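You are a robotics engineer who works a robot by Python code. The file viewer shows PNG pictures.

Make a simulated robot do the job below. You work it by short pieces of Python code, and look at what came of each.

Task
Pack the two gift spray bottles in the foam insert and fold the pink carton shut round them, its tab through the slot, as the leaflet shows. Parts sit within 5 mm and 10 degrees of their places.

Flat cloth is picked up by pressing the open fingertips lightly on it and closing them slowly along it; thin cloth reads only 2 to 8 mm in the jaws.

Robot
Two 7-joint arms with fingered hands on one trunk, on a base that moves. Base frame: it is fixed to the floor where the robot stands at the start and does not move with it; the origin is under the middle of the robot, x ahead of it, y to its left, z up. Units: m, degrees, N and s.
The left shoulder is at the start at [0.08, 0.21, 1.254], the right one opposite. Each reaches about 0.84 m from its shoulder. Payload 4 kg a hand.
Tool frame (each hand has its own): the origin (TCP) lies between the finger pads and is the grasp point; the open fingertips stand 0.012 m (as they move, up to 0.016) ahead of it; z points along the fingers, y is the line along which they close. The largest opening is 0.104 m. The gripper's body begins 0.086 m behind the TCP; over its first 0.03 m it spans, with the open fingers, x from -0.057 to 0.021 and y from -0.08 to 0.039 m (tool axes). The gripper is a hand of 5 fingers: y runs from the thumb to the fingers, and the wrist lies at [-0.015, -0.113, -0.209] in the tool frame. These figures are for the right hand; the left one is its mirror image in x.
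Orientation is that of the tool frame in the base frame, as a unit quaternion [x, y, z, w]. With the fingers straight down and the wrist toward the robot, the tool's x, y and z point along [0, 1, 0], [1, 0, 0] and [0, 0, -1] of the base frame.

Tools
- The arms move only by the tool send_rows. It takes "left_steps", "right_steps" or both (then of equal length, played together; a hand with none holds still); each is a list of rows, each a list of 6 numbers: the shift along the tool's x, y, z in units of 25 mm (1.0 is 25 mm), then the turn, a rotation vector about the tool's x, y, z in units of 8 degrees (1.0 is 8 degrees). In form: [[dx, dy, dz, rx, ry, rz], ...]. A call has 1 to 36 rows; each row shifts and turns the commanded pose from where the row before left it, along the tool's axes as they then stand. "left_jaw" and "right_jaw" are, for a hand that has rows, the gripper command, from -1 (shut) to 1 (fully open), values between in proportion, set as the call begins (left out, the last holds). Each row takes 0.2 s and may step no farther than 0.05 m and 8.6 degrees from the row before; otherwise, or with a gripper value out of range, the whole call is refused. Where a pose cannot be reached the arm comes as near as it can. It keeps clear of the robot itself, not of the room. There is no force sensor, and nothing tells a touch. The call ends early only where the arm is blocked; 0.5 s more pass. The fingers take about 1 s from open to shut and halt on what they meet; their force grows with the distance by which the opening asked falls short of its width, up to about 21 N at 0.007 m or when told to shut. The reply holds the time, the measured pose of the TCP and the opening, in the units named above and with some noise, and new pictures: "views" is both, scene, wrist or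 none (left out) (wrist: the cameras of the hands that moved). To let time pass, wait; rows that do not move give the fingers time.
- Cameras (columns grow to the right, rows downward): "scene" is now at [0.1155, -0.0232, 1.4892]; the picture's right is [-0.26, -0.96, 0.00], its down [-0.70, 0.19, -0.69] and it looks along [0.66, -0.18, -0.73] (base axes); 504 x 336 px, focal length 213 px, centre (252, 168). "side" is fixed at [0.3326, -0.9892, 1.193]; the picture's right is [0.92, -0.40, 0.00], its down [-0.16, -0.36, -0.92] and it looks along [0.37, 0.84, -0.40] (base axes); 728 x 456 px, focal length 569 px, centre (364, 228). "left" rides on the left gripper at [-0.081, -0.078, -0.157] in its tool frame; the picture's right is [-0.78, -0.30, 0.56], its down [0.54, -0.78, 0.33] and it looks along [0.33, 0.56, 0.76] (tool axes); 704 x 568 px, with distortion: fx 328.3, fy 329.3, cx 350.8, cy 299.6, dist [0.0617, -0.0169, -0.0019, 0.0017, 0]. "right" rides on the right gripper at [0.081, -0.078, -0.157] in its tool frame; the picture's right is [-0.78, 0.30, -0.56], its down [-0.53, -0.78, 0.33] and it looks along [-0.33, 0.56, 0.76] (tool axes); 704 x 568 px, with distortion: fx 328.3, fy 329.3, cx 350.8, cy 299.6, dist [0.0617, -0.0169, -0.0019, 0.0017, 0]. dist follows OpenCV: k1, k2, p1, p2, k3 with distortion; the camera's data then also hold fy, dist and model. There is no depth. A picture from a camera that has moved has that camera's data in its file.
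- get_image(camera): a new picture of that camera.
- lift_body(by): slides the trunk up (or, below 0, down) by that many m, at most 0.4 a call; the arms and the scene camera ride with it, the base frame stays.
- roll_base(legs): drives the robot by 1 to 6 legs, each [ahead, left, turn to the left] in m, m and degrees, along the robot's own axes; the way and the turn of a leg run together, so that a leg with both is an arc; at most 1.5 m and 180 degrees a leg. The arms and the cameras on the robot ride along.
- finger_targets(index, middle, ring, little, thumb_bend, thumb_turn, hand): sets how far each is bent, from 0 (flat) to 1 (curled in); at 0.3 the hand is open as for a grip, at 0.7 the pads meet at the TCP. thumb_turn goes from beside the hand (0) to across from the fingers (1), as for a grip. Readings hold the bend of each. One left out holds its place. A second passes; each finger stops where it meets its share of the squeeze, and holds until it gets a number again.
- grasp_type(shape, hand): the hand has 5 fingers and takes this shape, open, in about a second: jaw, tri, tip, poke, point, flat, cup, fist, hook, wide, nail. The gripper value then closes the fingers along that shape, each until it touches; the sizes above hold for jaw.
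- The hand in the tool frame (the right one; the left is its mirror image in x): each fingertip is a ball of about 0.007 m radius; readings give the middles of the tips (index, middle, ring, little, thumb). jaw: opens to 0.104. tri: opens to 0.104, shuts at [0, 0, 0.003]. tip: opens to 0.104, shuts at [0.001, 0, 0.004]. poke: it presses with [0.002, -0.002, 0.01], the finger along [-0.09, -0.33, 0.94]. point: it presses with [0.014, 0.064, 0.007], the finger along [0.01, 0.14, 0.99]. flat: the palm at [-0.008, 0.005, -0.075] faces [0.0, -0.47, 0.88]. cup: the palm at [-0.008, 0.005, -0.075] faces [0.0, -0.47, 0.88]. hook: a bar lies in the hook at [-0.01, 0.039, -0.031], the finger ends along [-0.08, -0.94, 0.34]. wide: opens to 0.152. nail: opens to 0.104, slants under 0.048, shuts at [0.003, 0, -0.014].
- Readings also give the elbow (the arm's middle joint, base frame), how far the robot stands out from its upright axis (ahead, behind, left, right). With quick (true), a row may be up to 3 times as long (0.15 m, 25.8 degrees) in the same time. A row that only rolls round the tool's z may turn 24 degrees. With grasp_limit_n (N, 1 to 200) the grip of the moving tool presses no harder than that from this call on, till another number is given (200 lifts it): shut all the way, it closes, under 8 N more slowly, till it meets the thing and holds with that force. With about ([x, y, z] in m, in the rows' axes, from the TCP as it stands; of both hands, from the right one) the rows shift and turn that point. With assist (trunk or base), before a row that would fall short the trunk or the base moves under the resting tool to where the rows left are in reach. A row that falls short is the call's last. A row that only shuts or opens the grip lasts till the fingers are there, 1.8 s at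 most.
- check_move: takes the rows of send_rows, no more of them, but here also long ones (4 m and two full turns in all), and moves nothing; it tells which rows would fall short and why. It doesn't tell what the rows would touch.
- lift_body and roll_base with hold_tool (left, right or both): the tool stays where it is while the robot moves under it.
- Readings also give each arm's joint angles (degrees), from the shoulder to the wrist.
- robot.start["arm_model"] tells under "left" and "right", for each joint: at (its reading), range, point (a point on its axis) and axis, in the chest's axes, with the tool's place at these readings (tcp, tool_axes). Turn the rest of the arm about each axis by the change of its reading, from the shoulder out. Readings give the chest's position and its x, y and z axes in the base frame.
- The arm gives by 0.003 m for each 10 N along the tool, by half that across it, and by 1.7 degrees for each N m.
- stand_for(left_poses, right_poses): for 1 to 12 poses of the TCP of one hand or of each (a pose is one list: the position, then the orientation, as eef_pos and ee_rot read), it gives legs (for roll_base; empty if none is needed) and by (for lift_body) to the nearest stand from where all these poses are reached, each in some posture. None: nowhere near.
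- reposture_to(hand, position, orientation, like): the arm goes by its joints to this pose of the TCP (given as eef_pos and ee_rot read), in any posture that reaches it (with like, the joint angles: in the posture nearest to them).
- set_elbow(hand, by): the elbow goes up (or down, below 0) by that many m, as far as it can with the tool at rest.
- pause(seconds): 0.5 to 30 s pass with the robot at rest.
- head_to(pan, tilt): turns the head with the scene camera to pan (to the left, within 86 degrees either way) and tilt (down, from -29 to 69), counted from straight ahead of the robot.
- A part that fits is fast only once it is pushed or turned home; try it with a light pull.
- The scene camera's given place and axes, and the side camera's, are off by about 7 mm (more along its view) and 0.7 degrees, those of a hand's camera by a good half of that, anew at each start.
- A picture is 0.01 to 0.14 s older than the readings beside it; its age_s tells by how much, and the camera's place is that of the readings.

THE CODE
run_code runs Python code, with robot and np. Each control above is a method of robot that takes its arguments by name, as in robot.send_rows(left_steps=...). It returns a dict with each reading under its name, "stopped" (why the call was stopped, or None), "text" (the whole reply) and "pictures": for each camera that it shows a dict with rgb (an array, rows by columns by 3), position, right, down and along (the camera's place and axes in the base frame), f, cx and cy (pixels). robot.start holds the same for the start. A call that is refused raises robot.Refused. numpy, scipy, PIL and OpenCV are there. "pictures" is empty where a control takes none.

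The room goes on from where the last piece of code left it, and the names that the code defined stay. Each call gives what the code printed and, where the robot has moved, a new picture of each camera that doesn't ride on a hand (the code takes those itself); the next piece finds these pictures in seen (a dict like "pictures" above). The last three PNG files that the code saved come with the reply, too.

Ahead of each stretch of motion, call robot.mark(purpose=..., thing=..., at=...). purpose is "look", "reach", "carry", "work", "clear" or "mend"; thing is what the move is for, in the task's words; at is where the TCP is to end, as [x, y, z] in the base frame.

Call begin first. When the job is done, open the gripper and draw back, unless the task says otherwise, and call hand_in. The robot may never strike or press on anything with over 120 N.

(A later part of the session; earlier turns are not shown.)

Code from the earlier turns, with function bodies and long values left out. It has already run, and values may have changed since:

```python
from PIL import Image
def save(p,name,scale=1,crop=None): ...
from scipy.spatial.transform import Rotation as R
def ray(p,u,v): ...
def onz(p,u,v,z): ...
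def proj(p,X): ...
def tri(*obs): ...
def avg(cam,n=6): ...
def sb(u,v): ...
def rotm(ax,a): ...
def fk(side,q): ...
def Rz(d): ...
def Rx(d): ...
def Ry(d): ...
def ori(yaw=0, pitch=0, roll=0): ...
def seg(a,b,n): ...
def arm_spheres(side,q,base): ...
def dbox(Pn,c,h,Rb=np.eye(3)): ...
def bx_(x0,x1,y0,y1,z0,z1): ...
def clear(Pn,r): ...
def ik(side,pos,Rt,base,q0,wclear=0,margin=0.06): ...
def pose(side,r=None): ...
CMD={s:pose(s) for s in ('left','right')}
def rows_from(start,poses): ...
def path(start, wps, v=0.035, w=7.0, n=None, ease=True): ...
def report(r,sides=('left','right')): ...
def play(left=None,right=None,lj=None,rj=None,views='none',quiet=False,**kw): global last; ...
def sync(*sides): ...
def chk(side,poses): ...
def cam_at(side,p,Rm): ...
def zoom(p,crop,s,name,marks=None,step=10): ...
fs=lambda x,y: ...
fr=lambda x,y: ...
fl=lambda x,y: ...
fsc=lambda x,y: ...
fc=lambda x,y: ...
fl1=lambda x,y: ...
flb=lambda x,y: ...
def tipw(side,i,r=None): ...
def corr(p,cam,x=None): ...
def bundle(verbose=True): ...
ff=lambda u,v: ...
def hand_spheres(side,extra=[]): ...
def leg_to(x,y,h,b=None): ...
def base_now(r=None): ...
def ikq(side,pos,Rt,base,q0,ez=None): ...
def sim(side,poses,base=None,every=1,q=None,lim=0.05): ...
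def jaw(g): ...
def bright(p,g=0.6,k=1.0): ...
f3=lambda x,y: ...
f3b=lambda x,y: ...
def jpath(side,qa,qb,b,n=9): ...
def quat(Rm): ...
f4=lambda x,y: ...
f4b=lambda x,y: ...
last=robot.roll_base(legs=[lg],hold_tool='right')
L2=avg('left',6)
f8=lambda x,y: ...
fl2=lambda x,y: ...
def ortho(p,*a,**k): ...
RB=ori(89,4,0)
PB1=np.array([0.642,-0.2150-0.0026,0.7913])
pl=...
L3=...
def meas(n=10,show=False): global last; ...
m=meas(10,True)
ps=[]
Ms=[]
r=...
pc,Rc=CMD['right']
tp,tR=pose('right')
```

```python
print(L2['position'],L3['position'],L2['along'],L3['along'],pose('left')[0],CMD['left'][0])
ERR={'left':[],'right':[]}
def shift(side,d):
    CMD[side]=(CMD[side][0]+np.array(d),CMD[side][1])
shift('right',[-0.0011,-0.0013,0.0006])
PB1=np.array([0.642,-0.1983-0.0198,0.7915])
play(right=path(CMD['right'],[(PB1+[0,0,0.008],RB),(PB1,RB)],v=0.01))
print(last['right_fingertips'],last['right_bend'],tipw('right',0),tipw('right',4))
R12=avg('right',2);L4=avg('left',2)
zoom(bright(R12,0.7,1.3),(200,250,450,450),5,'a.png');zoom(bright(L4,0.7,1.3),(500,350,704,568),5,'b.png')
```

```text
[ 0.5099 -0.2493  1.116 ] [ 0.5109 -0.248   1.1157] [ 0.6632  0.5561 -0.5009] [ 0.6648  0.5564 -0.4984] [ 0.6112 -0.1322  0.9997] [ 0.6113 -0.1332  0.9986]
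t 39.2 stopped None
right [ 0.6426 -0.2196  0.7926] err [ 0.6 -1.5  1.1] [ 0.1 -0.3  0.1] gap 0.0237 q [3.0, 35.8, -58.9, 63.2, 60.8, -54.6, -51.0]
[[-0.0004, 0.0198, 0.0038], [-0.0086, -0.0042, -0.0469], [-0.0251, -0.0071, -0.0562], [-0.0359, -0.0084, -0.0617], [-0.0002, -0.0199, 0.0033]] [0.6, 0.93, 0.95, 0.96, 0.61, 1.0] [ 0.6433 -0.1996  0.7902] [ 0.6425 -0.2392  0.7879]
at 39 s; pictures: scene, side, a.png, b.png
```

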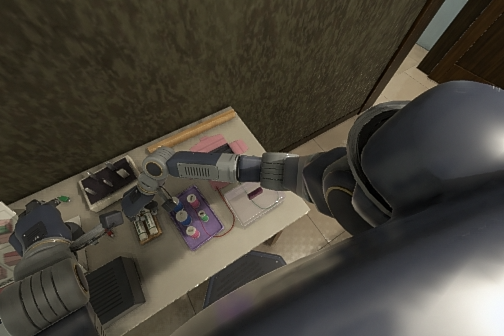

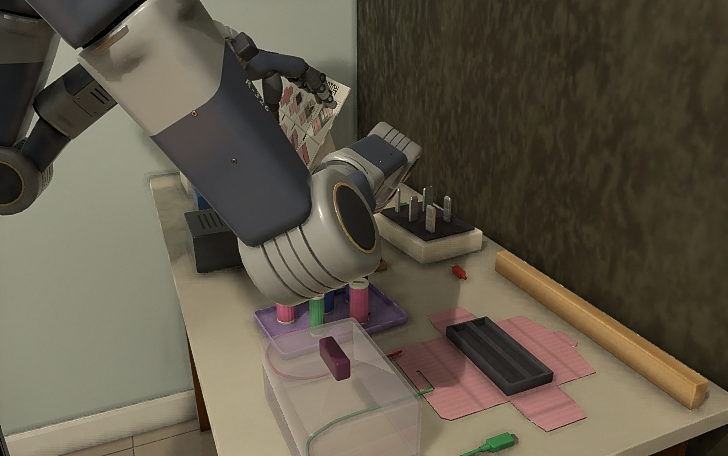

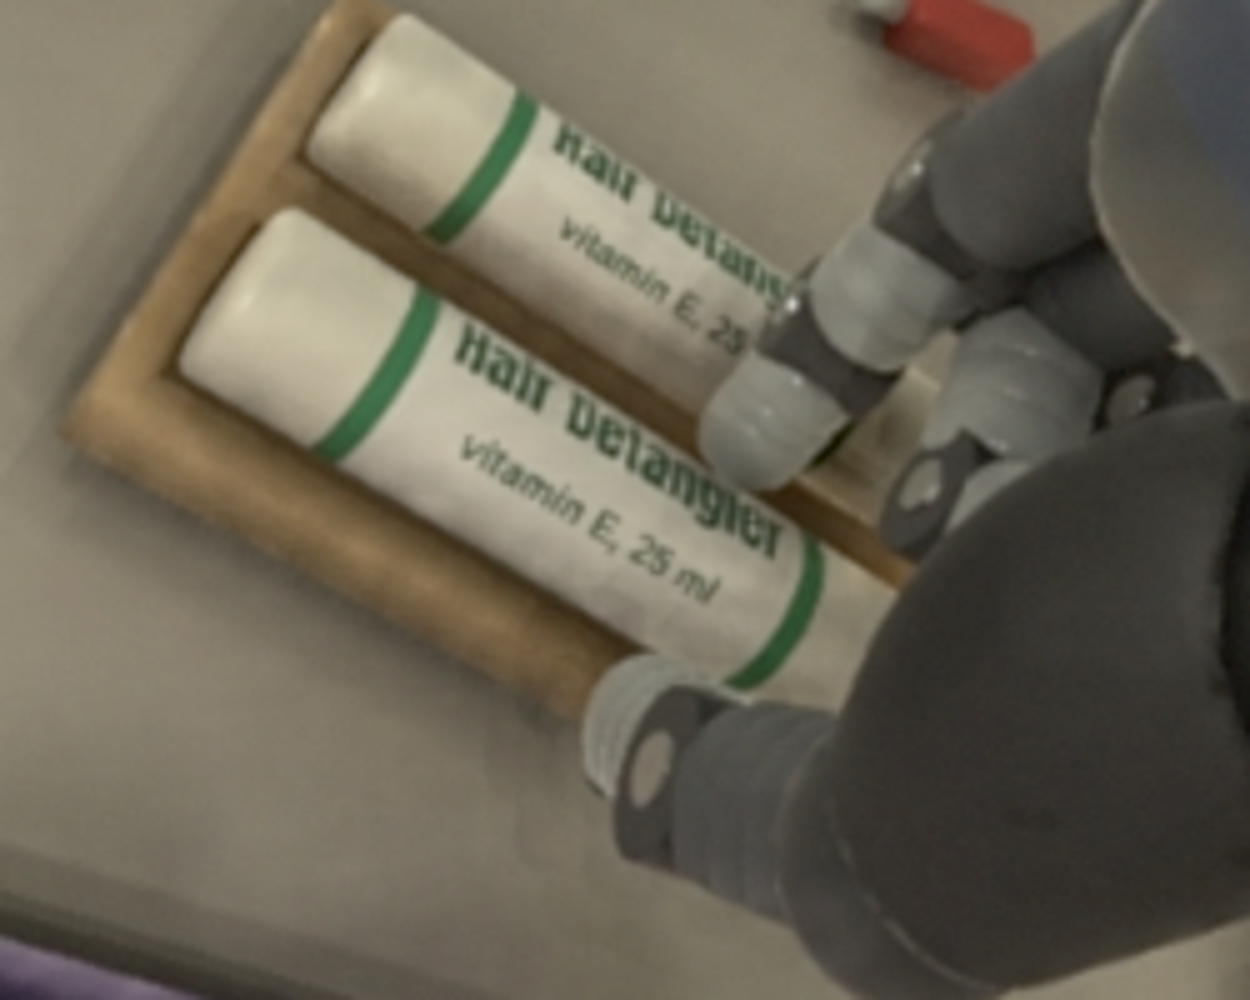

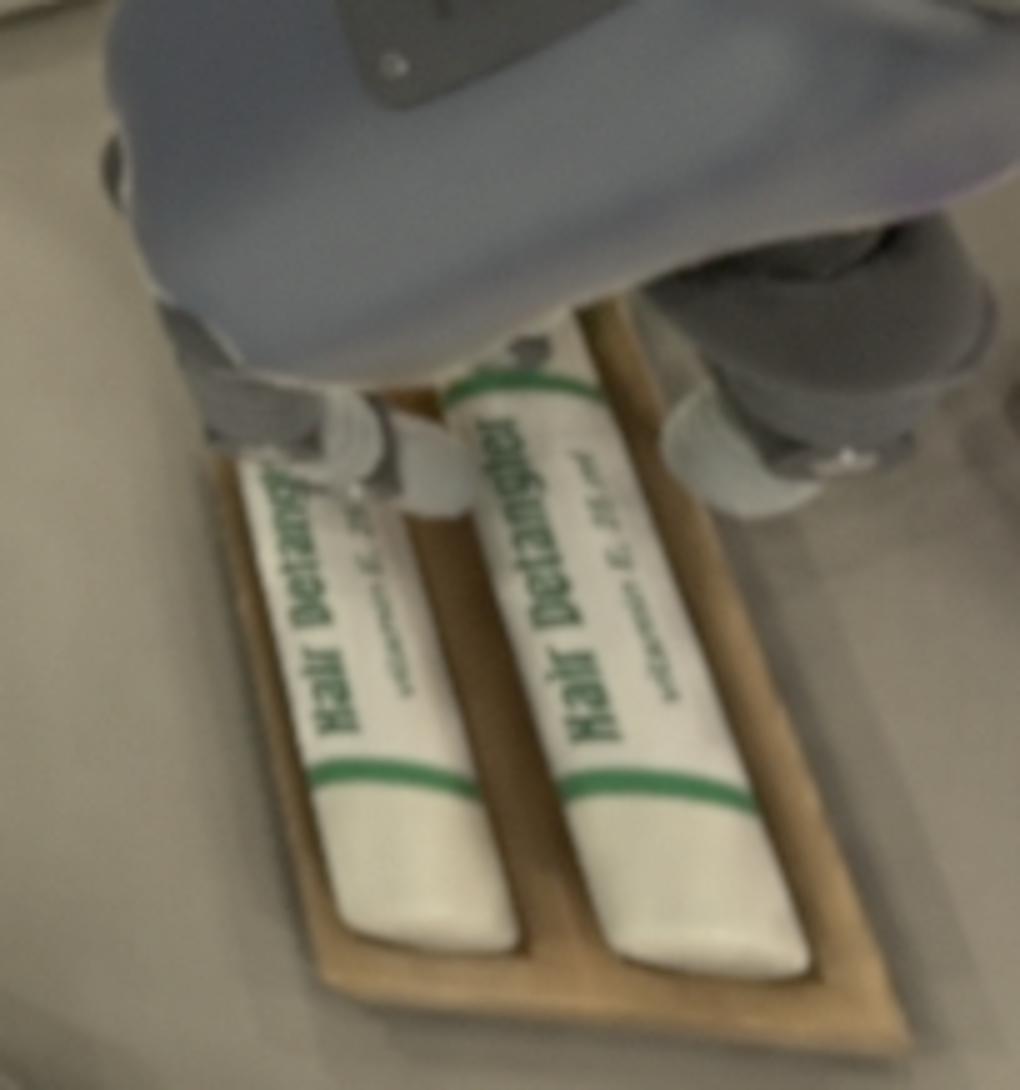

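```python
PB1=np.array([0.642,-0.2168,0.789])
play(right=path(CMD['right'],[(PB1,RB)],n=1))
print(last['right_fingertips'],last['right_bend'],tipw('right',0),tipw('right',4))
PB1=np.array([0.642,-0.2148,0.789])
play(right=path(CMD['right'],[(PB1,RB)],n=2)+[(PB1,RB)]*2,rj=-1,grasp_limit_n=10)
print(last['right_fingertips'],last['right_bend'],tipw('right',0),tipw('right',4))
R12=avg('right',2);L4=avg('left',2)
zoom(bright(R12,0.7,1.3),(200,250,450,450),5,'a.png');zoom(bright(L4,0.7,1.3),(500,350,704,568),5,'b.png')
```

```text
t 39.7 stopped None
right [ 0.6428 -0.2172  0.7899] err [ 0.8 -0.4  0.9] [ 0.1 -0.3 -0. ] gap 0.0237 q [2.4, 36.0, -58.8, 62.4, 61.1, -54.1, -51.3]
[[-0.0004, 0.0198, 0.0038], [-0.0086, -0.0042, -0.0469], [-0.0251, -0.0071, -0.0562], [-0.0359, -0.0084, -0.0617], [-0.0002, -0.0199, 0.0033]] [0.6, 0.93, 0.95, 0.96, 0.61, 1.0] [ 0.6436 -0.1972  0.7875] [ 0.6427 -0.2368  0.7852]
t 41.0 stopped None
right [ 0.6425 -0.2159  0.7888] err [ 0.5 -1.1 -0.2] [ 0.1 -0.3 -0. ] gap 0.0165 q [1.8, 36.1, -58.7, 62.0, 61.1, -53.8, -51.0]
[[0.0005, 0.0143, 0.0039], [-0.0085, -0.0027, -0.0511], [-0.0252, -0.0064, -0.0593], [-0.0366, -0.0081, -0.0663], [0.0002, -0.0152, 0.0029]] [0.65, 0.96, 0.98, 0.99, 0.64, 1.0] [ 0.6423 -0.2013  0.7859] [ 0.642  -0.2308  0.7848]
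at 41 s; pictures: scene, side, a.png, b.png
```

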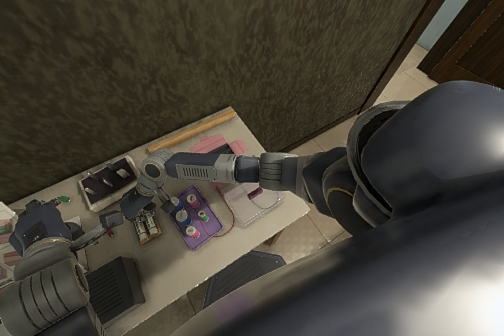

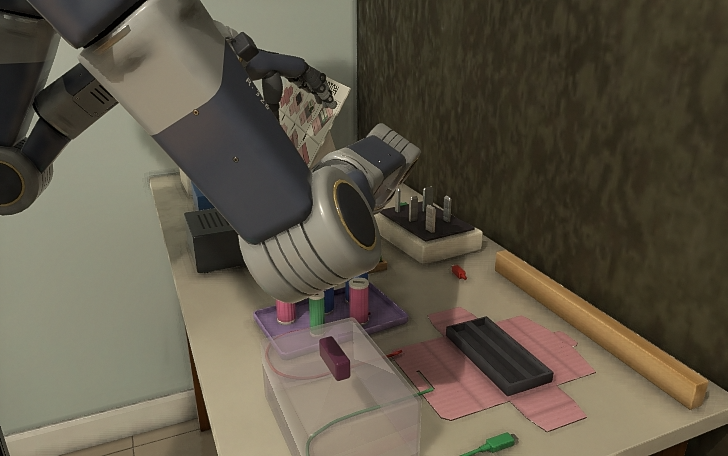

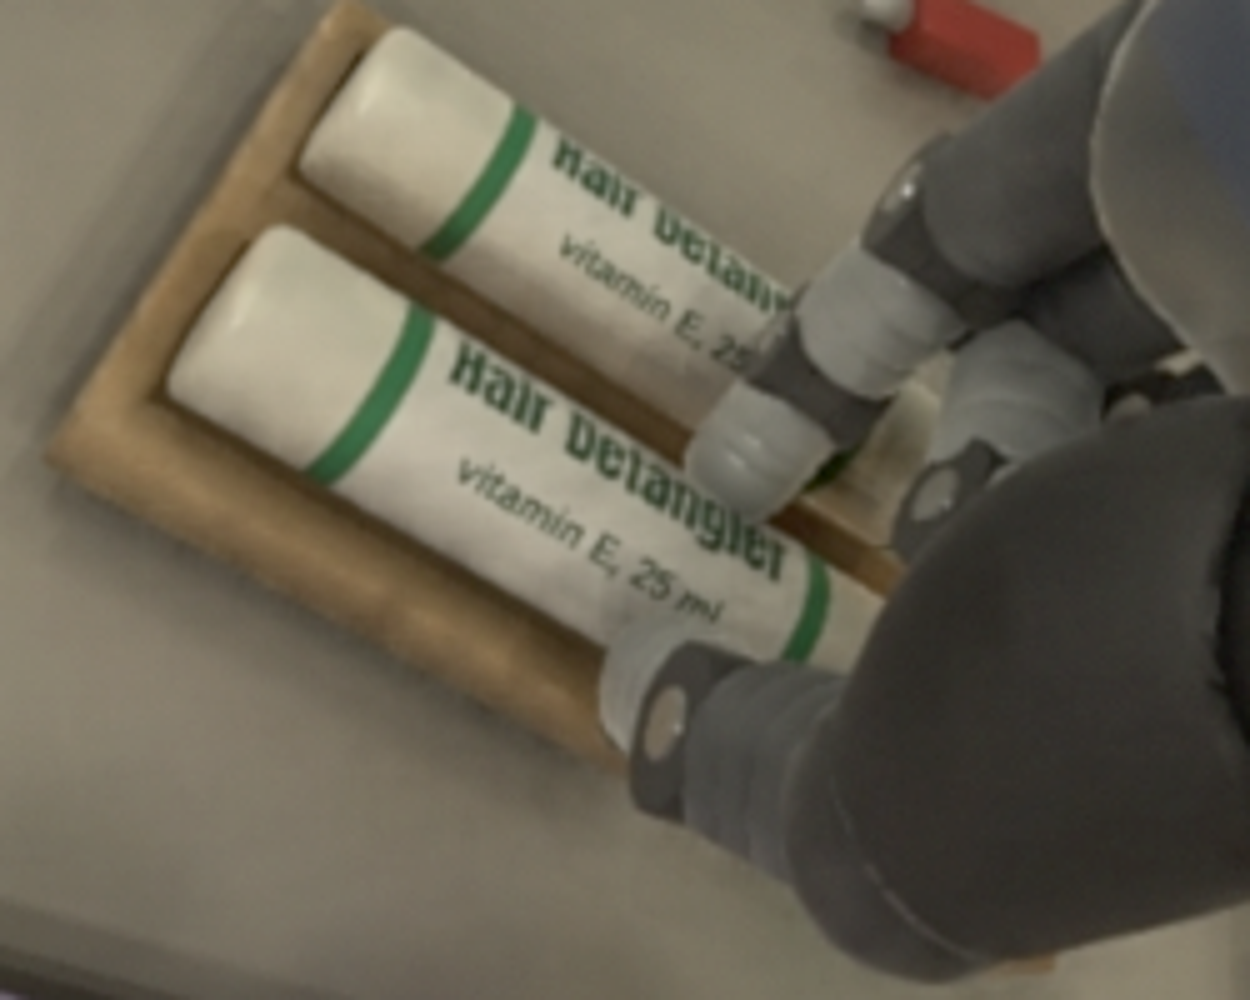

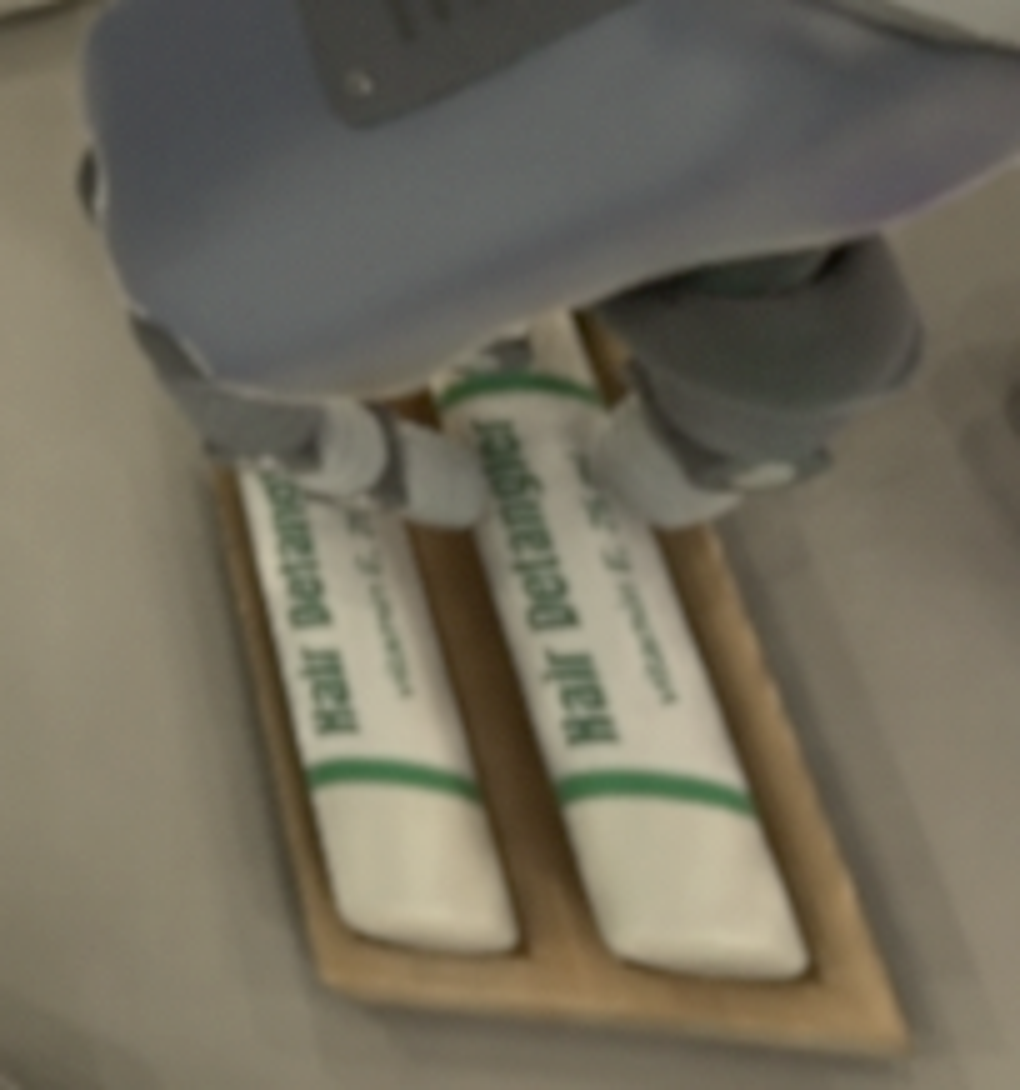

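```python
robot.mark(purpose='carry',thing='gift spray bottle',at=[0.7446,-0.505,0.79])
play(right=path(CMD['right'],[(PB1+[0,0,0.012],RB)],n=3))
print(last['right_fingertips'],last['right_bend'])
R13=avg('right',2);L5=avg('left',2)
zoom(bright(R13,0.7,1.3),(200,250,450,450),5,'a.png');zoom(bright(L5,0.7,1.3),(500,350,704,568),5,'b.png')
```

```text
t 42.1 stopped None
right [ 0.6427 -0.2152  0.8008] err [ 0.7 -0.4 -0.2] [ 0.1 -0.3 -0. ] gap 0.0079 q [2.4, 36.5, -58.6, 64.2, 60.3, -55.4, -49.3]
[[0.0008, 0.0091, 0.0036], [-0.0081, -0.0048, -0.0499], [-0.0255, -0.0069, -0.0586], [-0.0356, -0.0078, -0.0637], [-0.0006, -0.0091, 0.0018]] [0.69, 0.95, 0.97, 0.98, 0.67, 1.0]
at 42 s; pictures: scene, side, a.png, b.png
```

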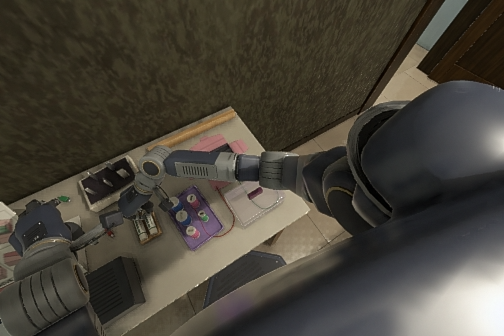

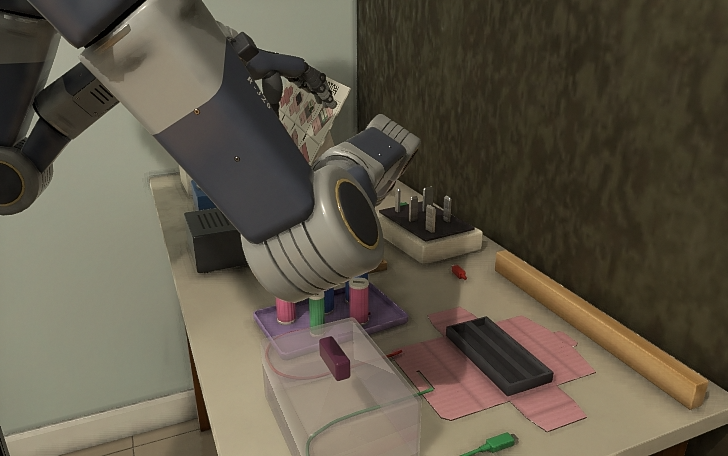

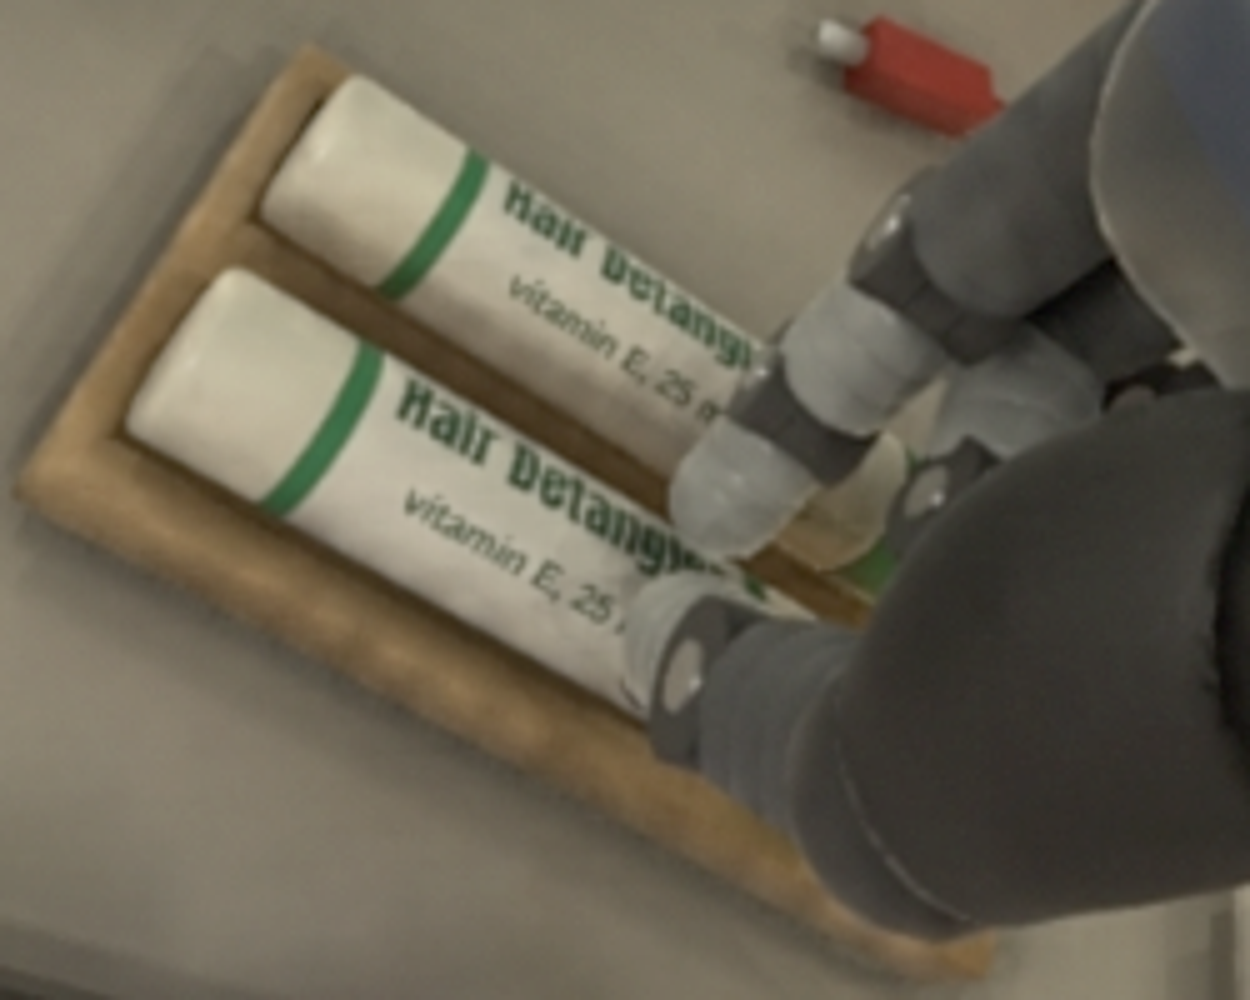

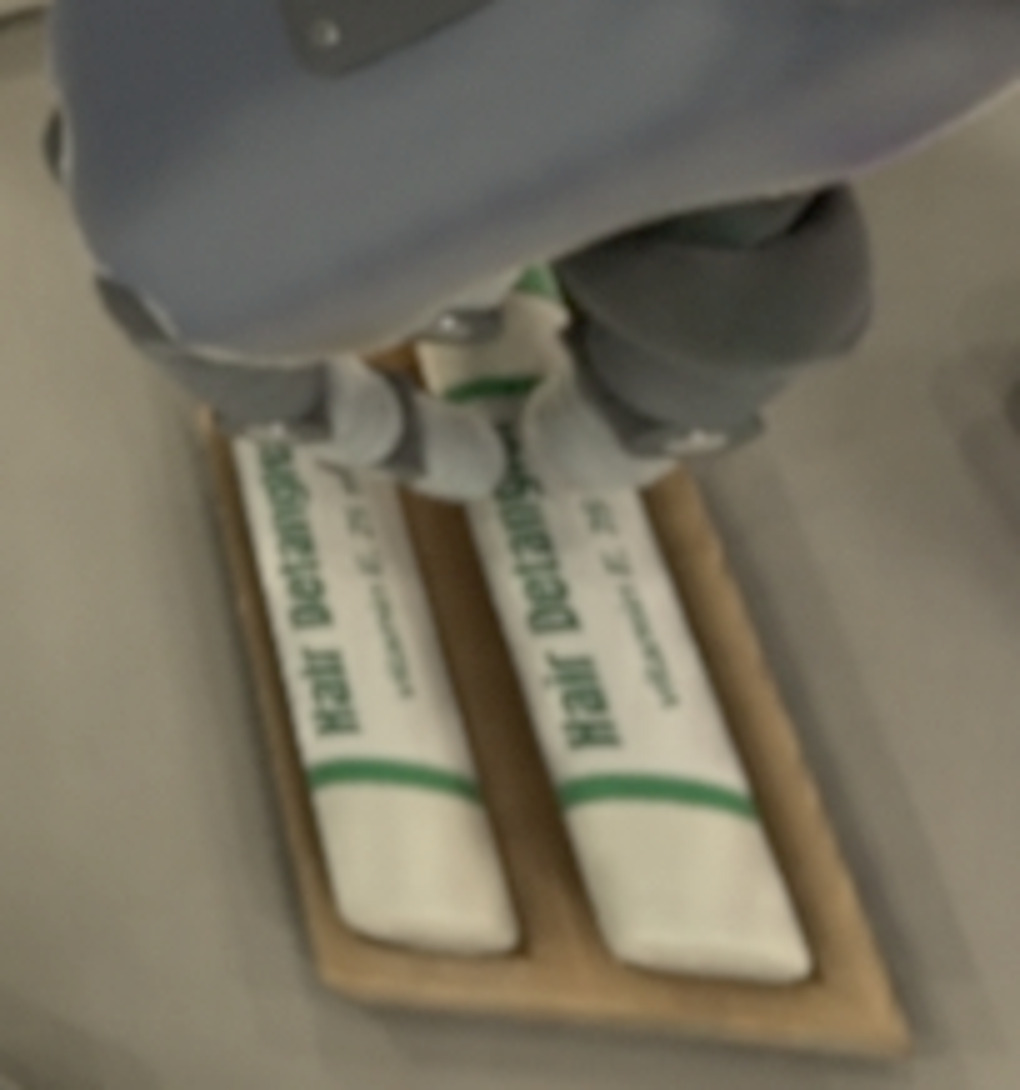

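```python
RB=ori(89,0,0)
PB1=np.array([0.642,-0.2165,0.7845])
robot.mark(purpose='mend',thing='gift spray bottle',at=list(map(float,PB1)))
play(right=[(PB1+[0,0,0.016],ori(89,2,0)),(PB1+[0,0,0.014],RB),(PB1+[0,0,0.008],RB),(PB1+[0,0,0.003],RB),(PB1,RB)],rj=jaw(0.0215))
print(last['right_fingertips'],last['right_bend'],tipw('right',0),tipw('right',4))
R13=avg('right',2);L5=avg('left',2)
zoom(bright(R13,0.7,1.3),(200,250,450,450),5,'a.png');zoom(bright(L5,0.7,1.3),(500,350,704,568),5,'b.png')
```

```text
t 43.4 stopped None
right [ 0.6433 -0.215   0.7868] err [1.3 1.5 2.3] [ 0.3 -0.1 -0. ] gap 0.0213 q [-0.4, 38.1, -59.0, 60.5, 58.8, -55.5, -47.5]
[[0.0003, 0.0166, 0.0039], [-0.0076, -0.0036, -0.0468], [-0.0247, -0.0066, -0.0561], [-0.0368, -0.008, -0.062], [-0.0002, -0.0178, 0.0029]] [0.62, 0.93, 0.95, 0.96, 0.62, 1.0] [ 0.6433 -0.1984  0.783 ] [ 0.6432 -0.2328  0.7838]
at 43 s; pictures: scene, side, a.png, b.png
```

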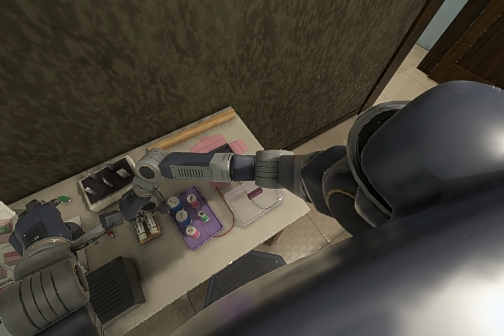

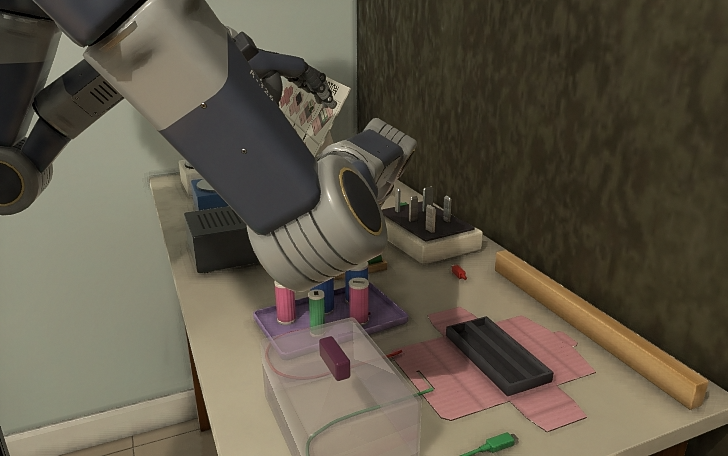

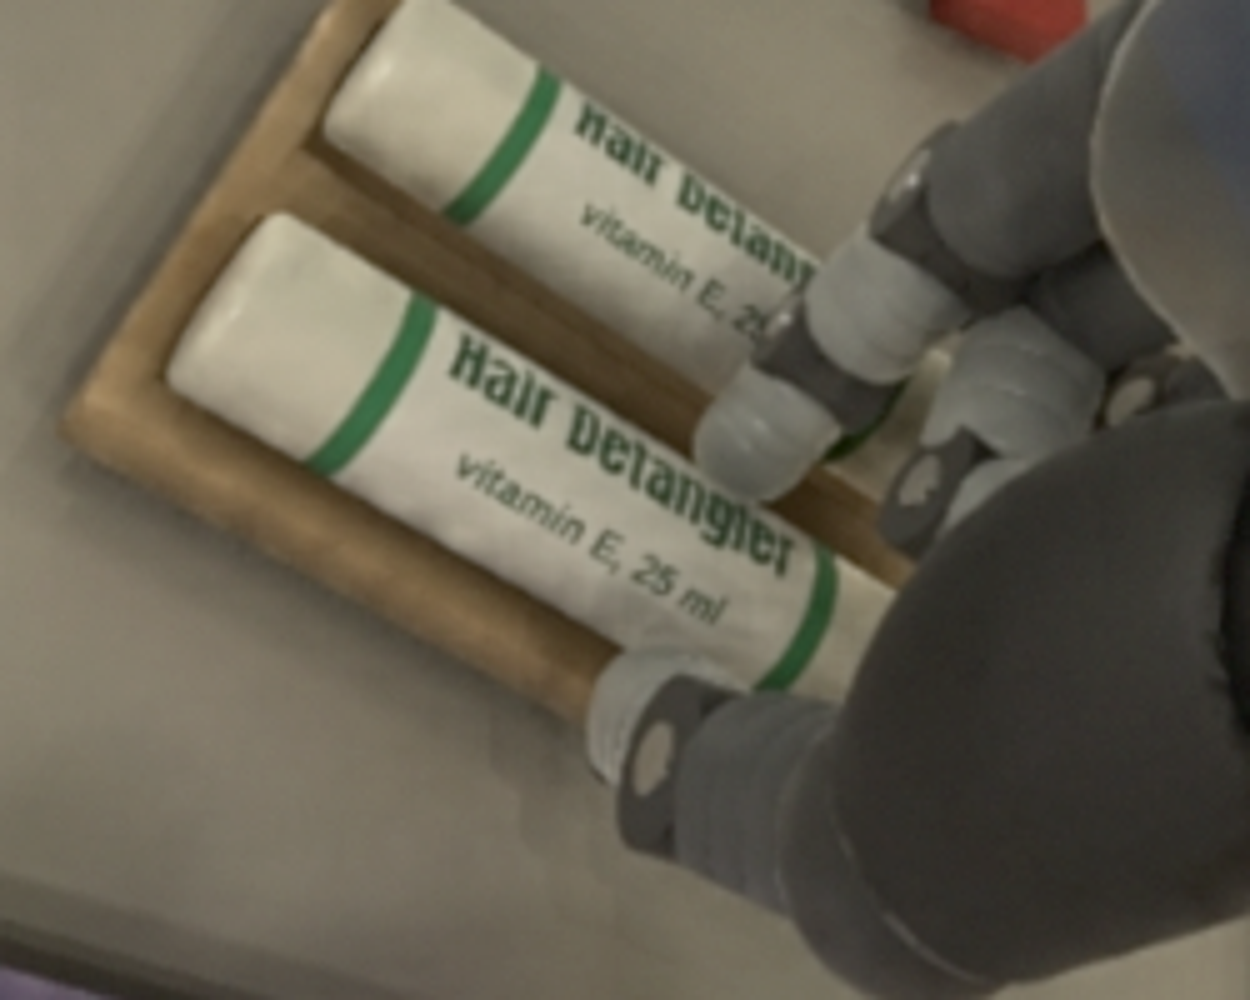

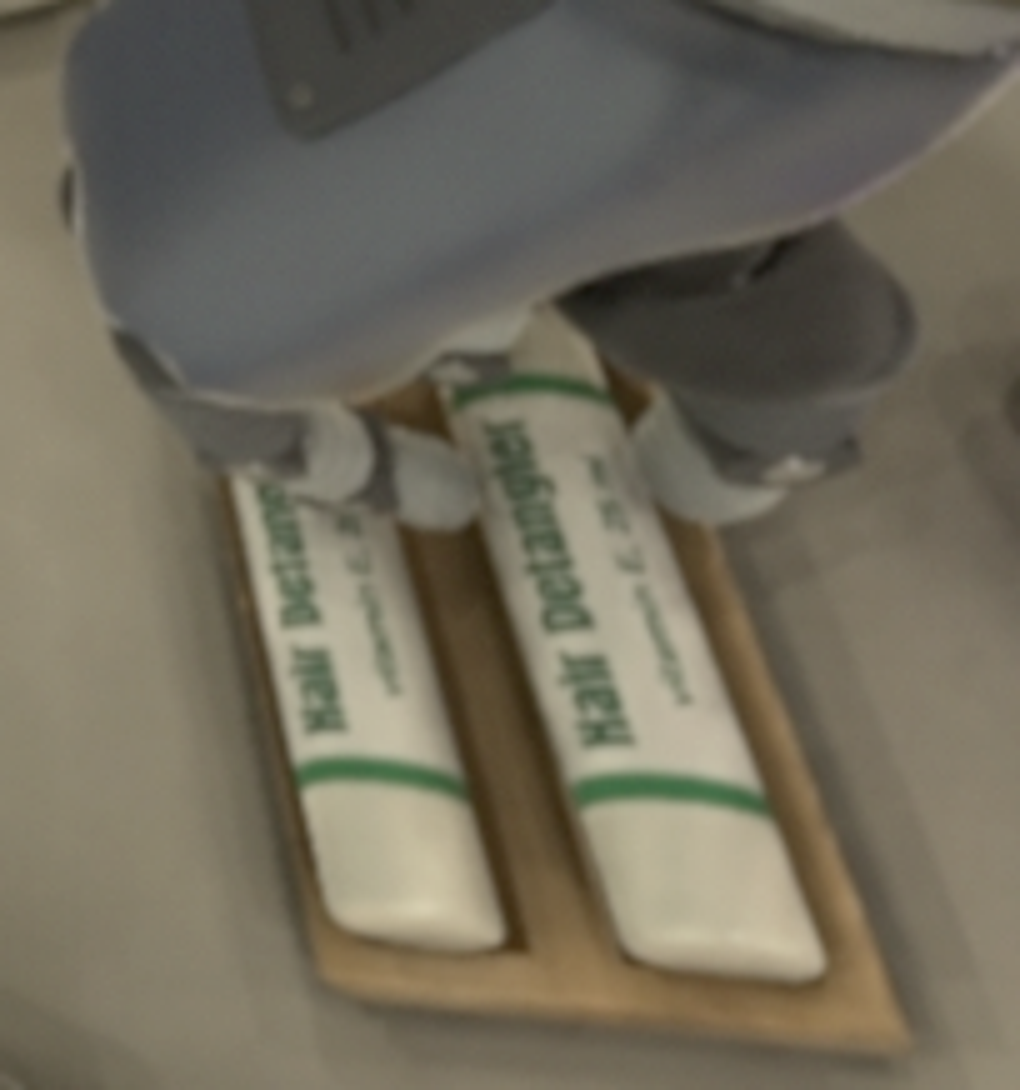

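```python
play(right=[(PB1+[0,0,0.0005],RB)],rj=-1,grasp_limit_n=4)
play(right=[CMD['right']]*2)
print(last['right_fingertips'],last['right_bend'])
robot.mark(purpose='carry',thing='gift spray bottle',at=[0.7446,-0.505,0.79])
play(right=path(CMD['right'],[(PB1+[0,0,0.012],RB)],n=3))
print(last['right_fingertips'],last['right_bend'])
R13=avg('right',2);L5=avg('left',2)
zoom(bright(R13,0.7,1.3),(200,250,450,450),5,'a.png');zoom(bright(L5,0.7,1.3),(500,350,704,568),5,'b.png')
```

```text
t 44.5 stopped None
right [ 0.6434 -0.2151  0.7868] err [1.4 1.4 1.8] [ 0.3 -0.1 -0.1] gap 0.0161 q [-0.3, 38.0, -59.0, 60.7, 58.7, -55.5, -47.5]
t 45.1 stopped None
right [ 0.6434 -0.2151  0.7868] err [1.4 1.4 1.8] [ 0.3 -0.1 -0.1] gap 0.0159 q [-0.3, 38.0, -59.1, 60.7, 58.7, -55.5, -47.4]
[[-0.0005, 0.0153, 0.004], [-0.0087, -0.003, -0.0541], [-0.0251, -0.0046, -0.0626], [-0.0373, -0.0072, -0.0677], [0.0008, -0.0162, 0.0034]] [0.63, 0.98, 1.0, 1.0, 0.64, 1.0]
t 46.2 stopped None
right [ 0.6441 -0.2164  0.7955] err [ 2.1  0.1 -1. ] [ 0.2 -0.1 -0.1] gap 0.0156 q [0.2, 38.3, -59.0, 62.5, 58.0, -57.0, -46.0]
[[-0.0005, 0.0153, 0.004], [-0.0087, -0.003, -0.0541], [-0.0251, -0.0046, -0.0626], [-0.0373, -0.0072, -0.0677], [0.0008, -0.0162, 0.0034]] [0.63, 0.98, 1.0, 1.0, 0.64, 1.0]
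at 46 s; pictures: scene, side, a.png, b.png
```

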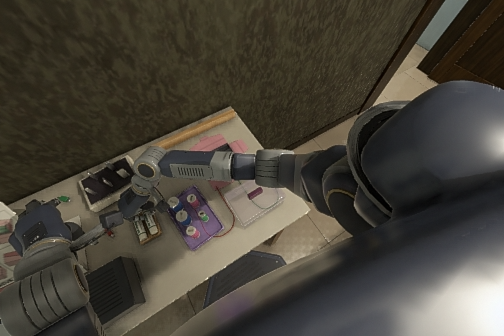

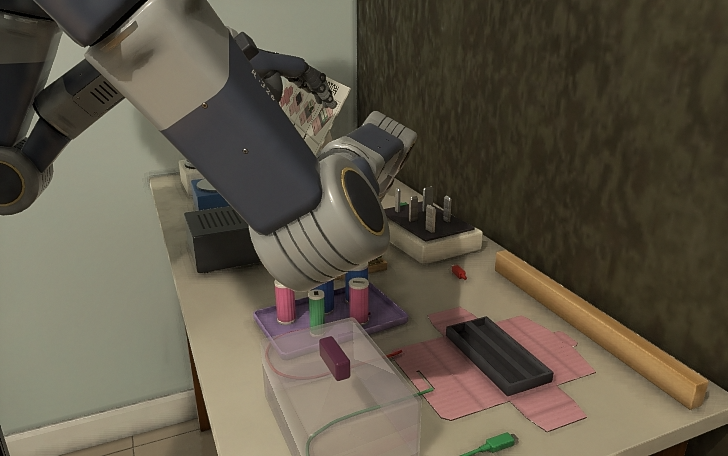

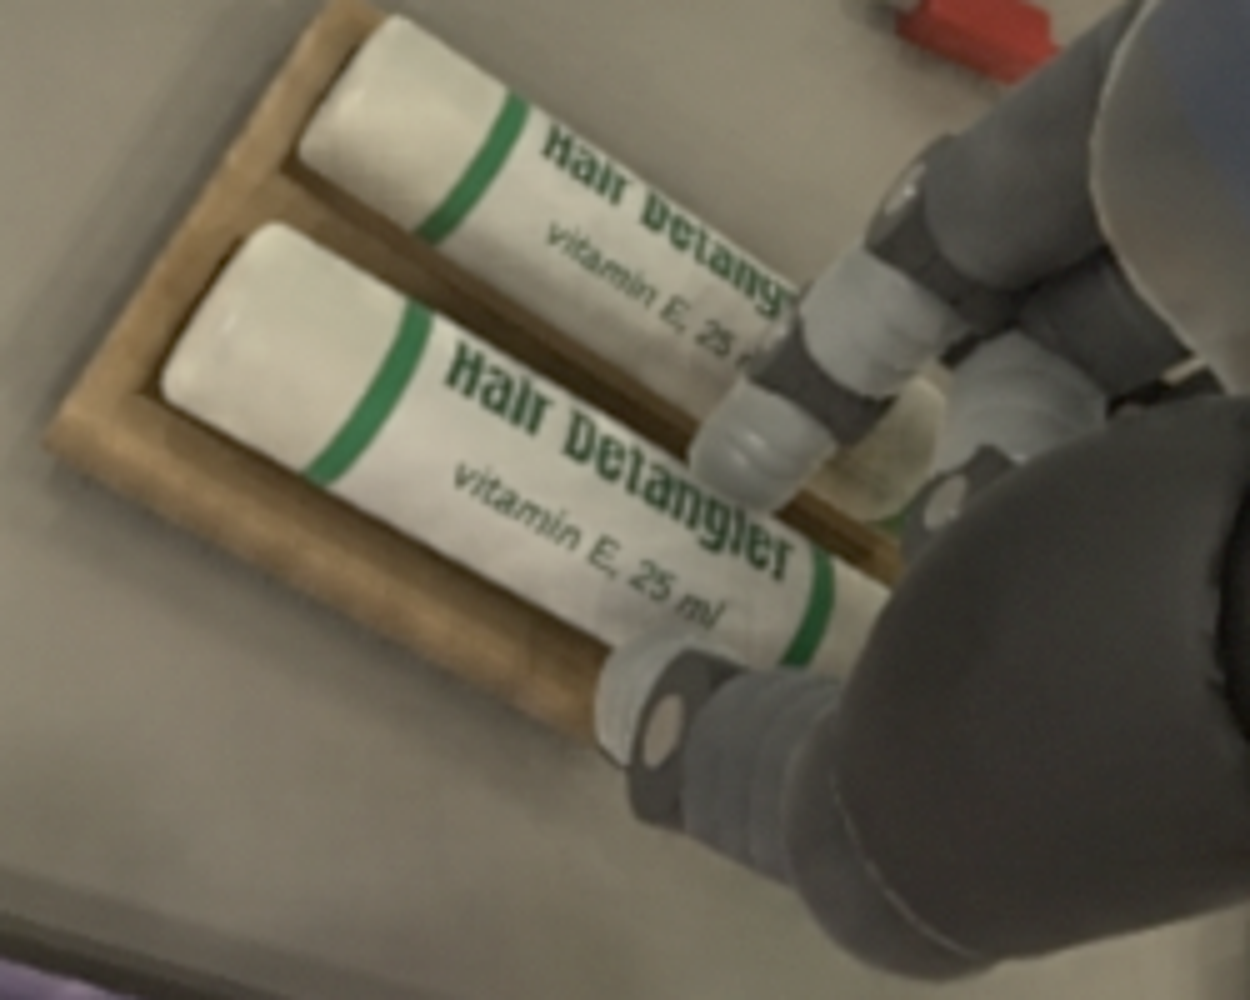

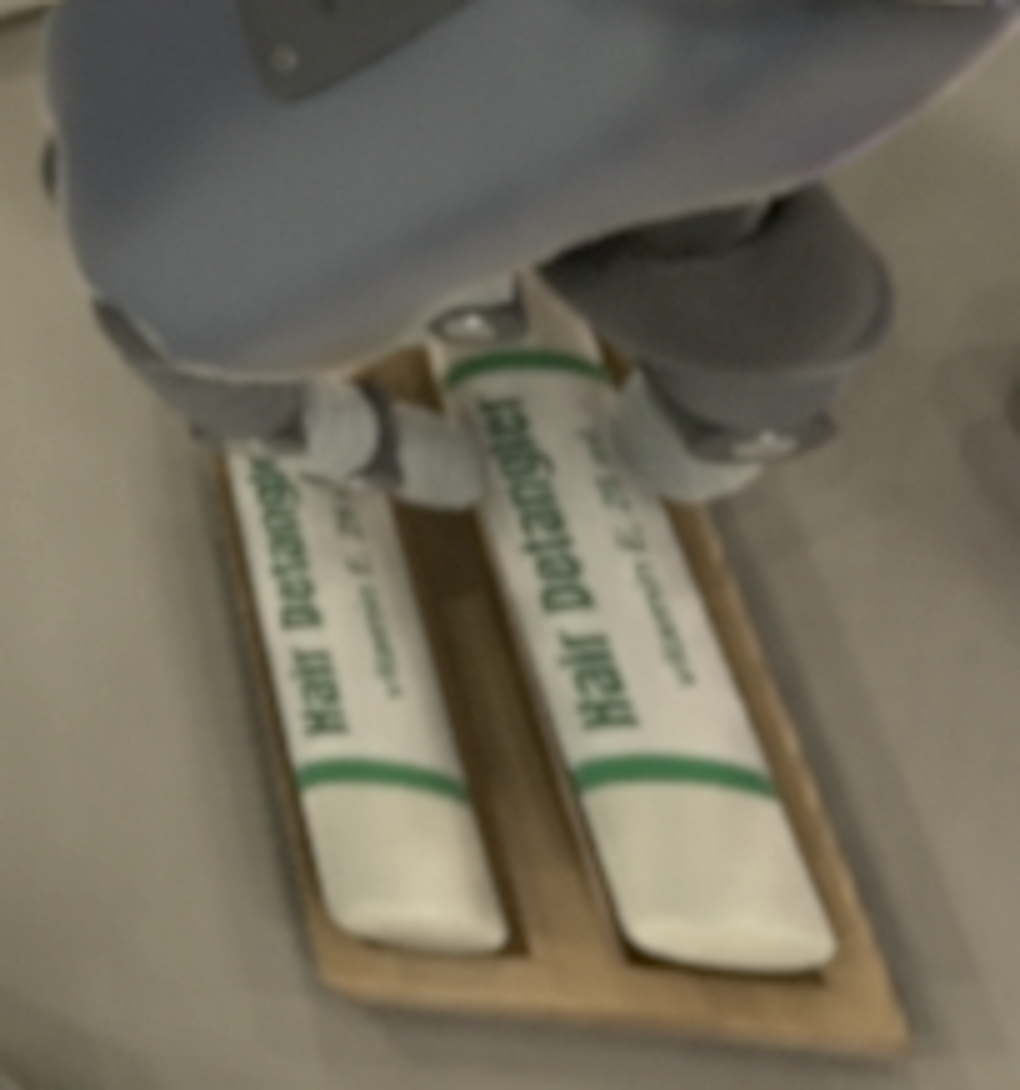

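```python
last=robot.pause(seconds=1.5);report(last,['right']);print(last['right_fingertips'])
R14=avg('right',2);L6=avg('left',2)
zoom(bright(R14,0.7,1.3),(200,250,450,450),5,'a.png');zoom(bright(L6,0.7,1.3),(500,350,704,568),5,'b.png')
```

```text
t 47.7 stopped None
right [ 0.643  -0.2152  0.7954] err [ 1.   1.3 -1.1] [ 0.2 -0.  -0.1] gap 0.0159 q [0.0, 38.4, -59.0, 62.4, 58.0, -57.0, -45.9]
[[-0.0005, 0.0153, 0.004], [-0.008, -0.0025, -0.0556], [-0.0253, -0.0055, -0.0631], [-0.0365, -0.0072, -0.0671], [0.0008, -0.0162, 0.0034]]
at 48 s; pictures: scene, side, a.png, b.png
```

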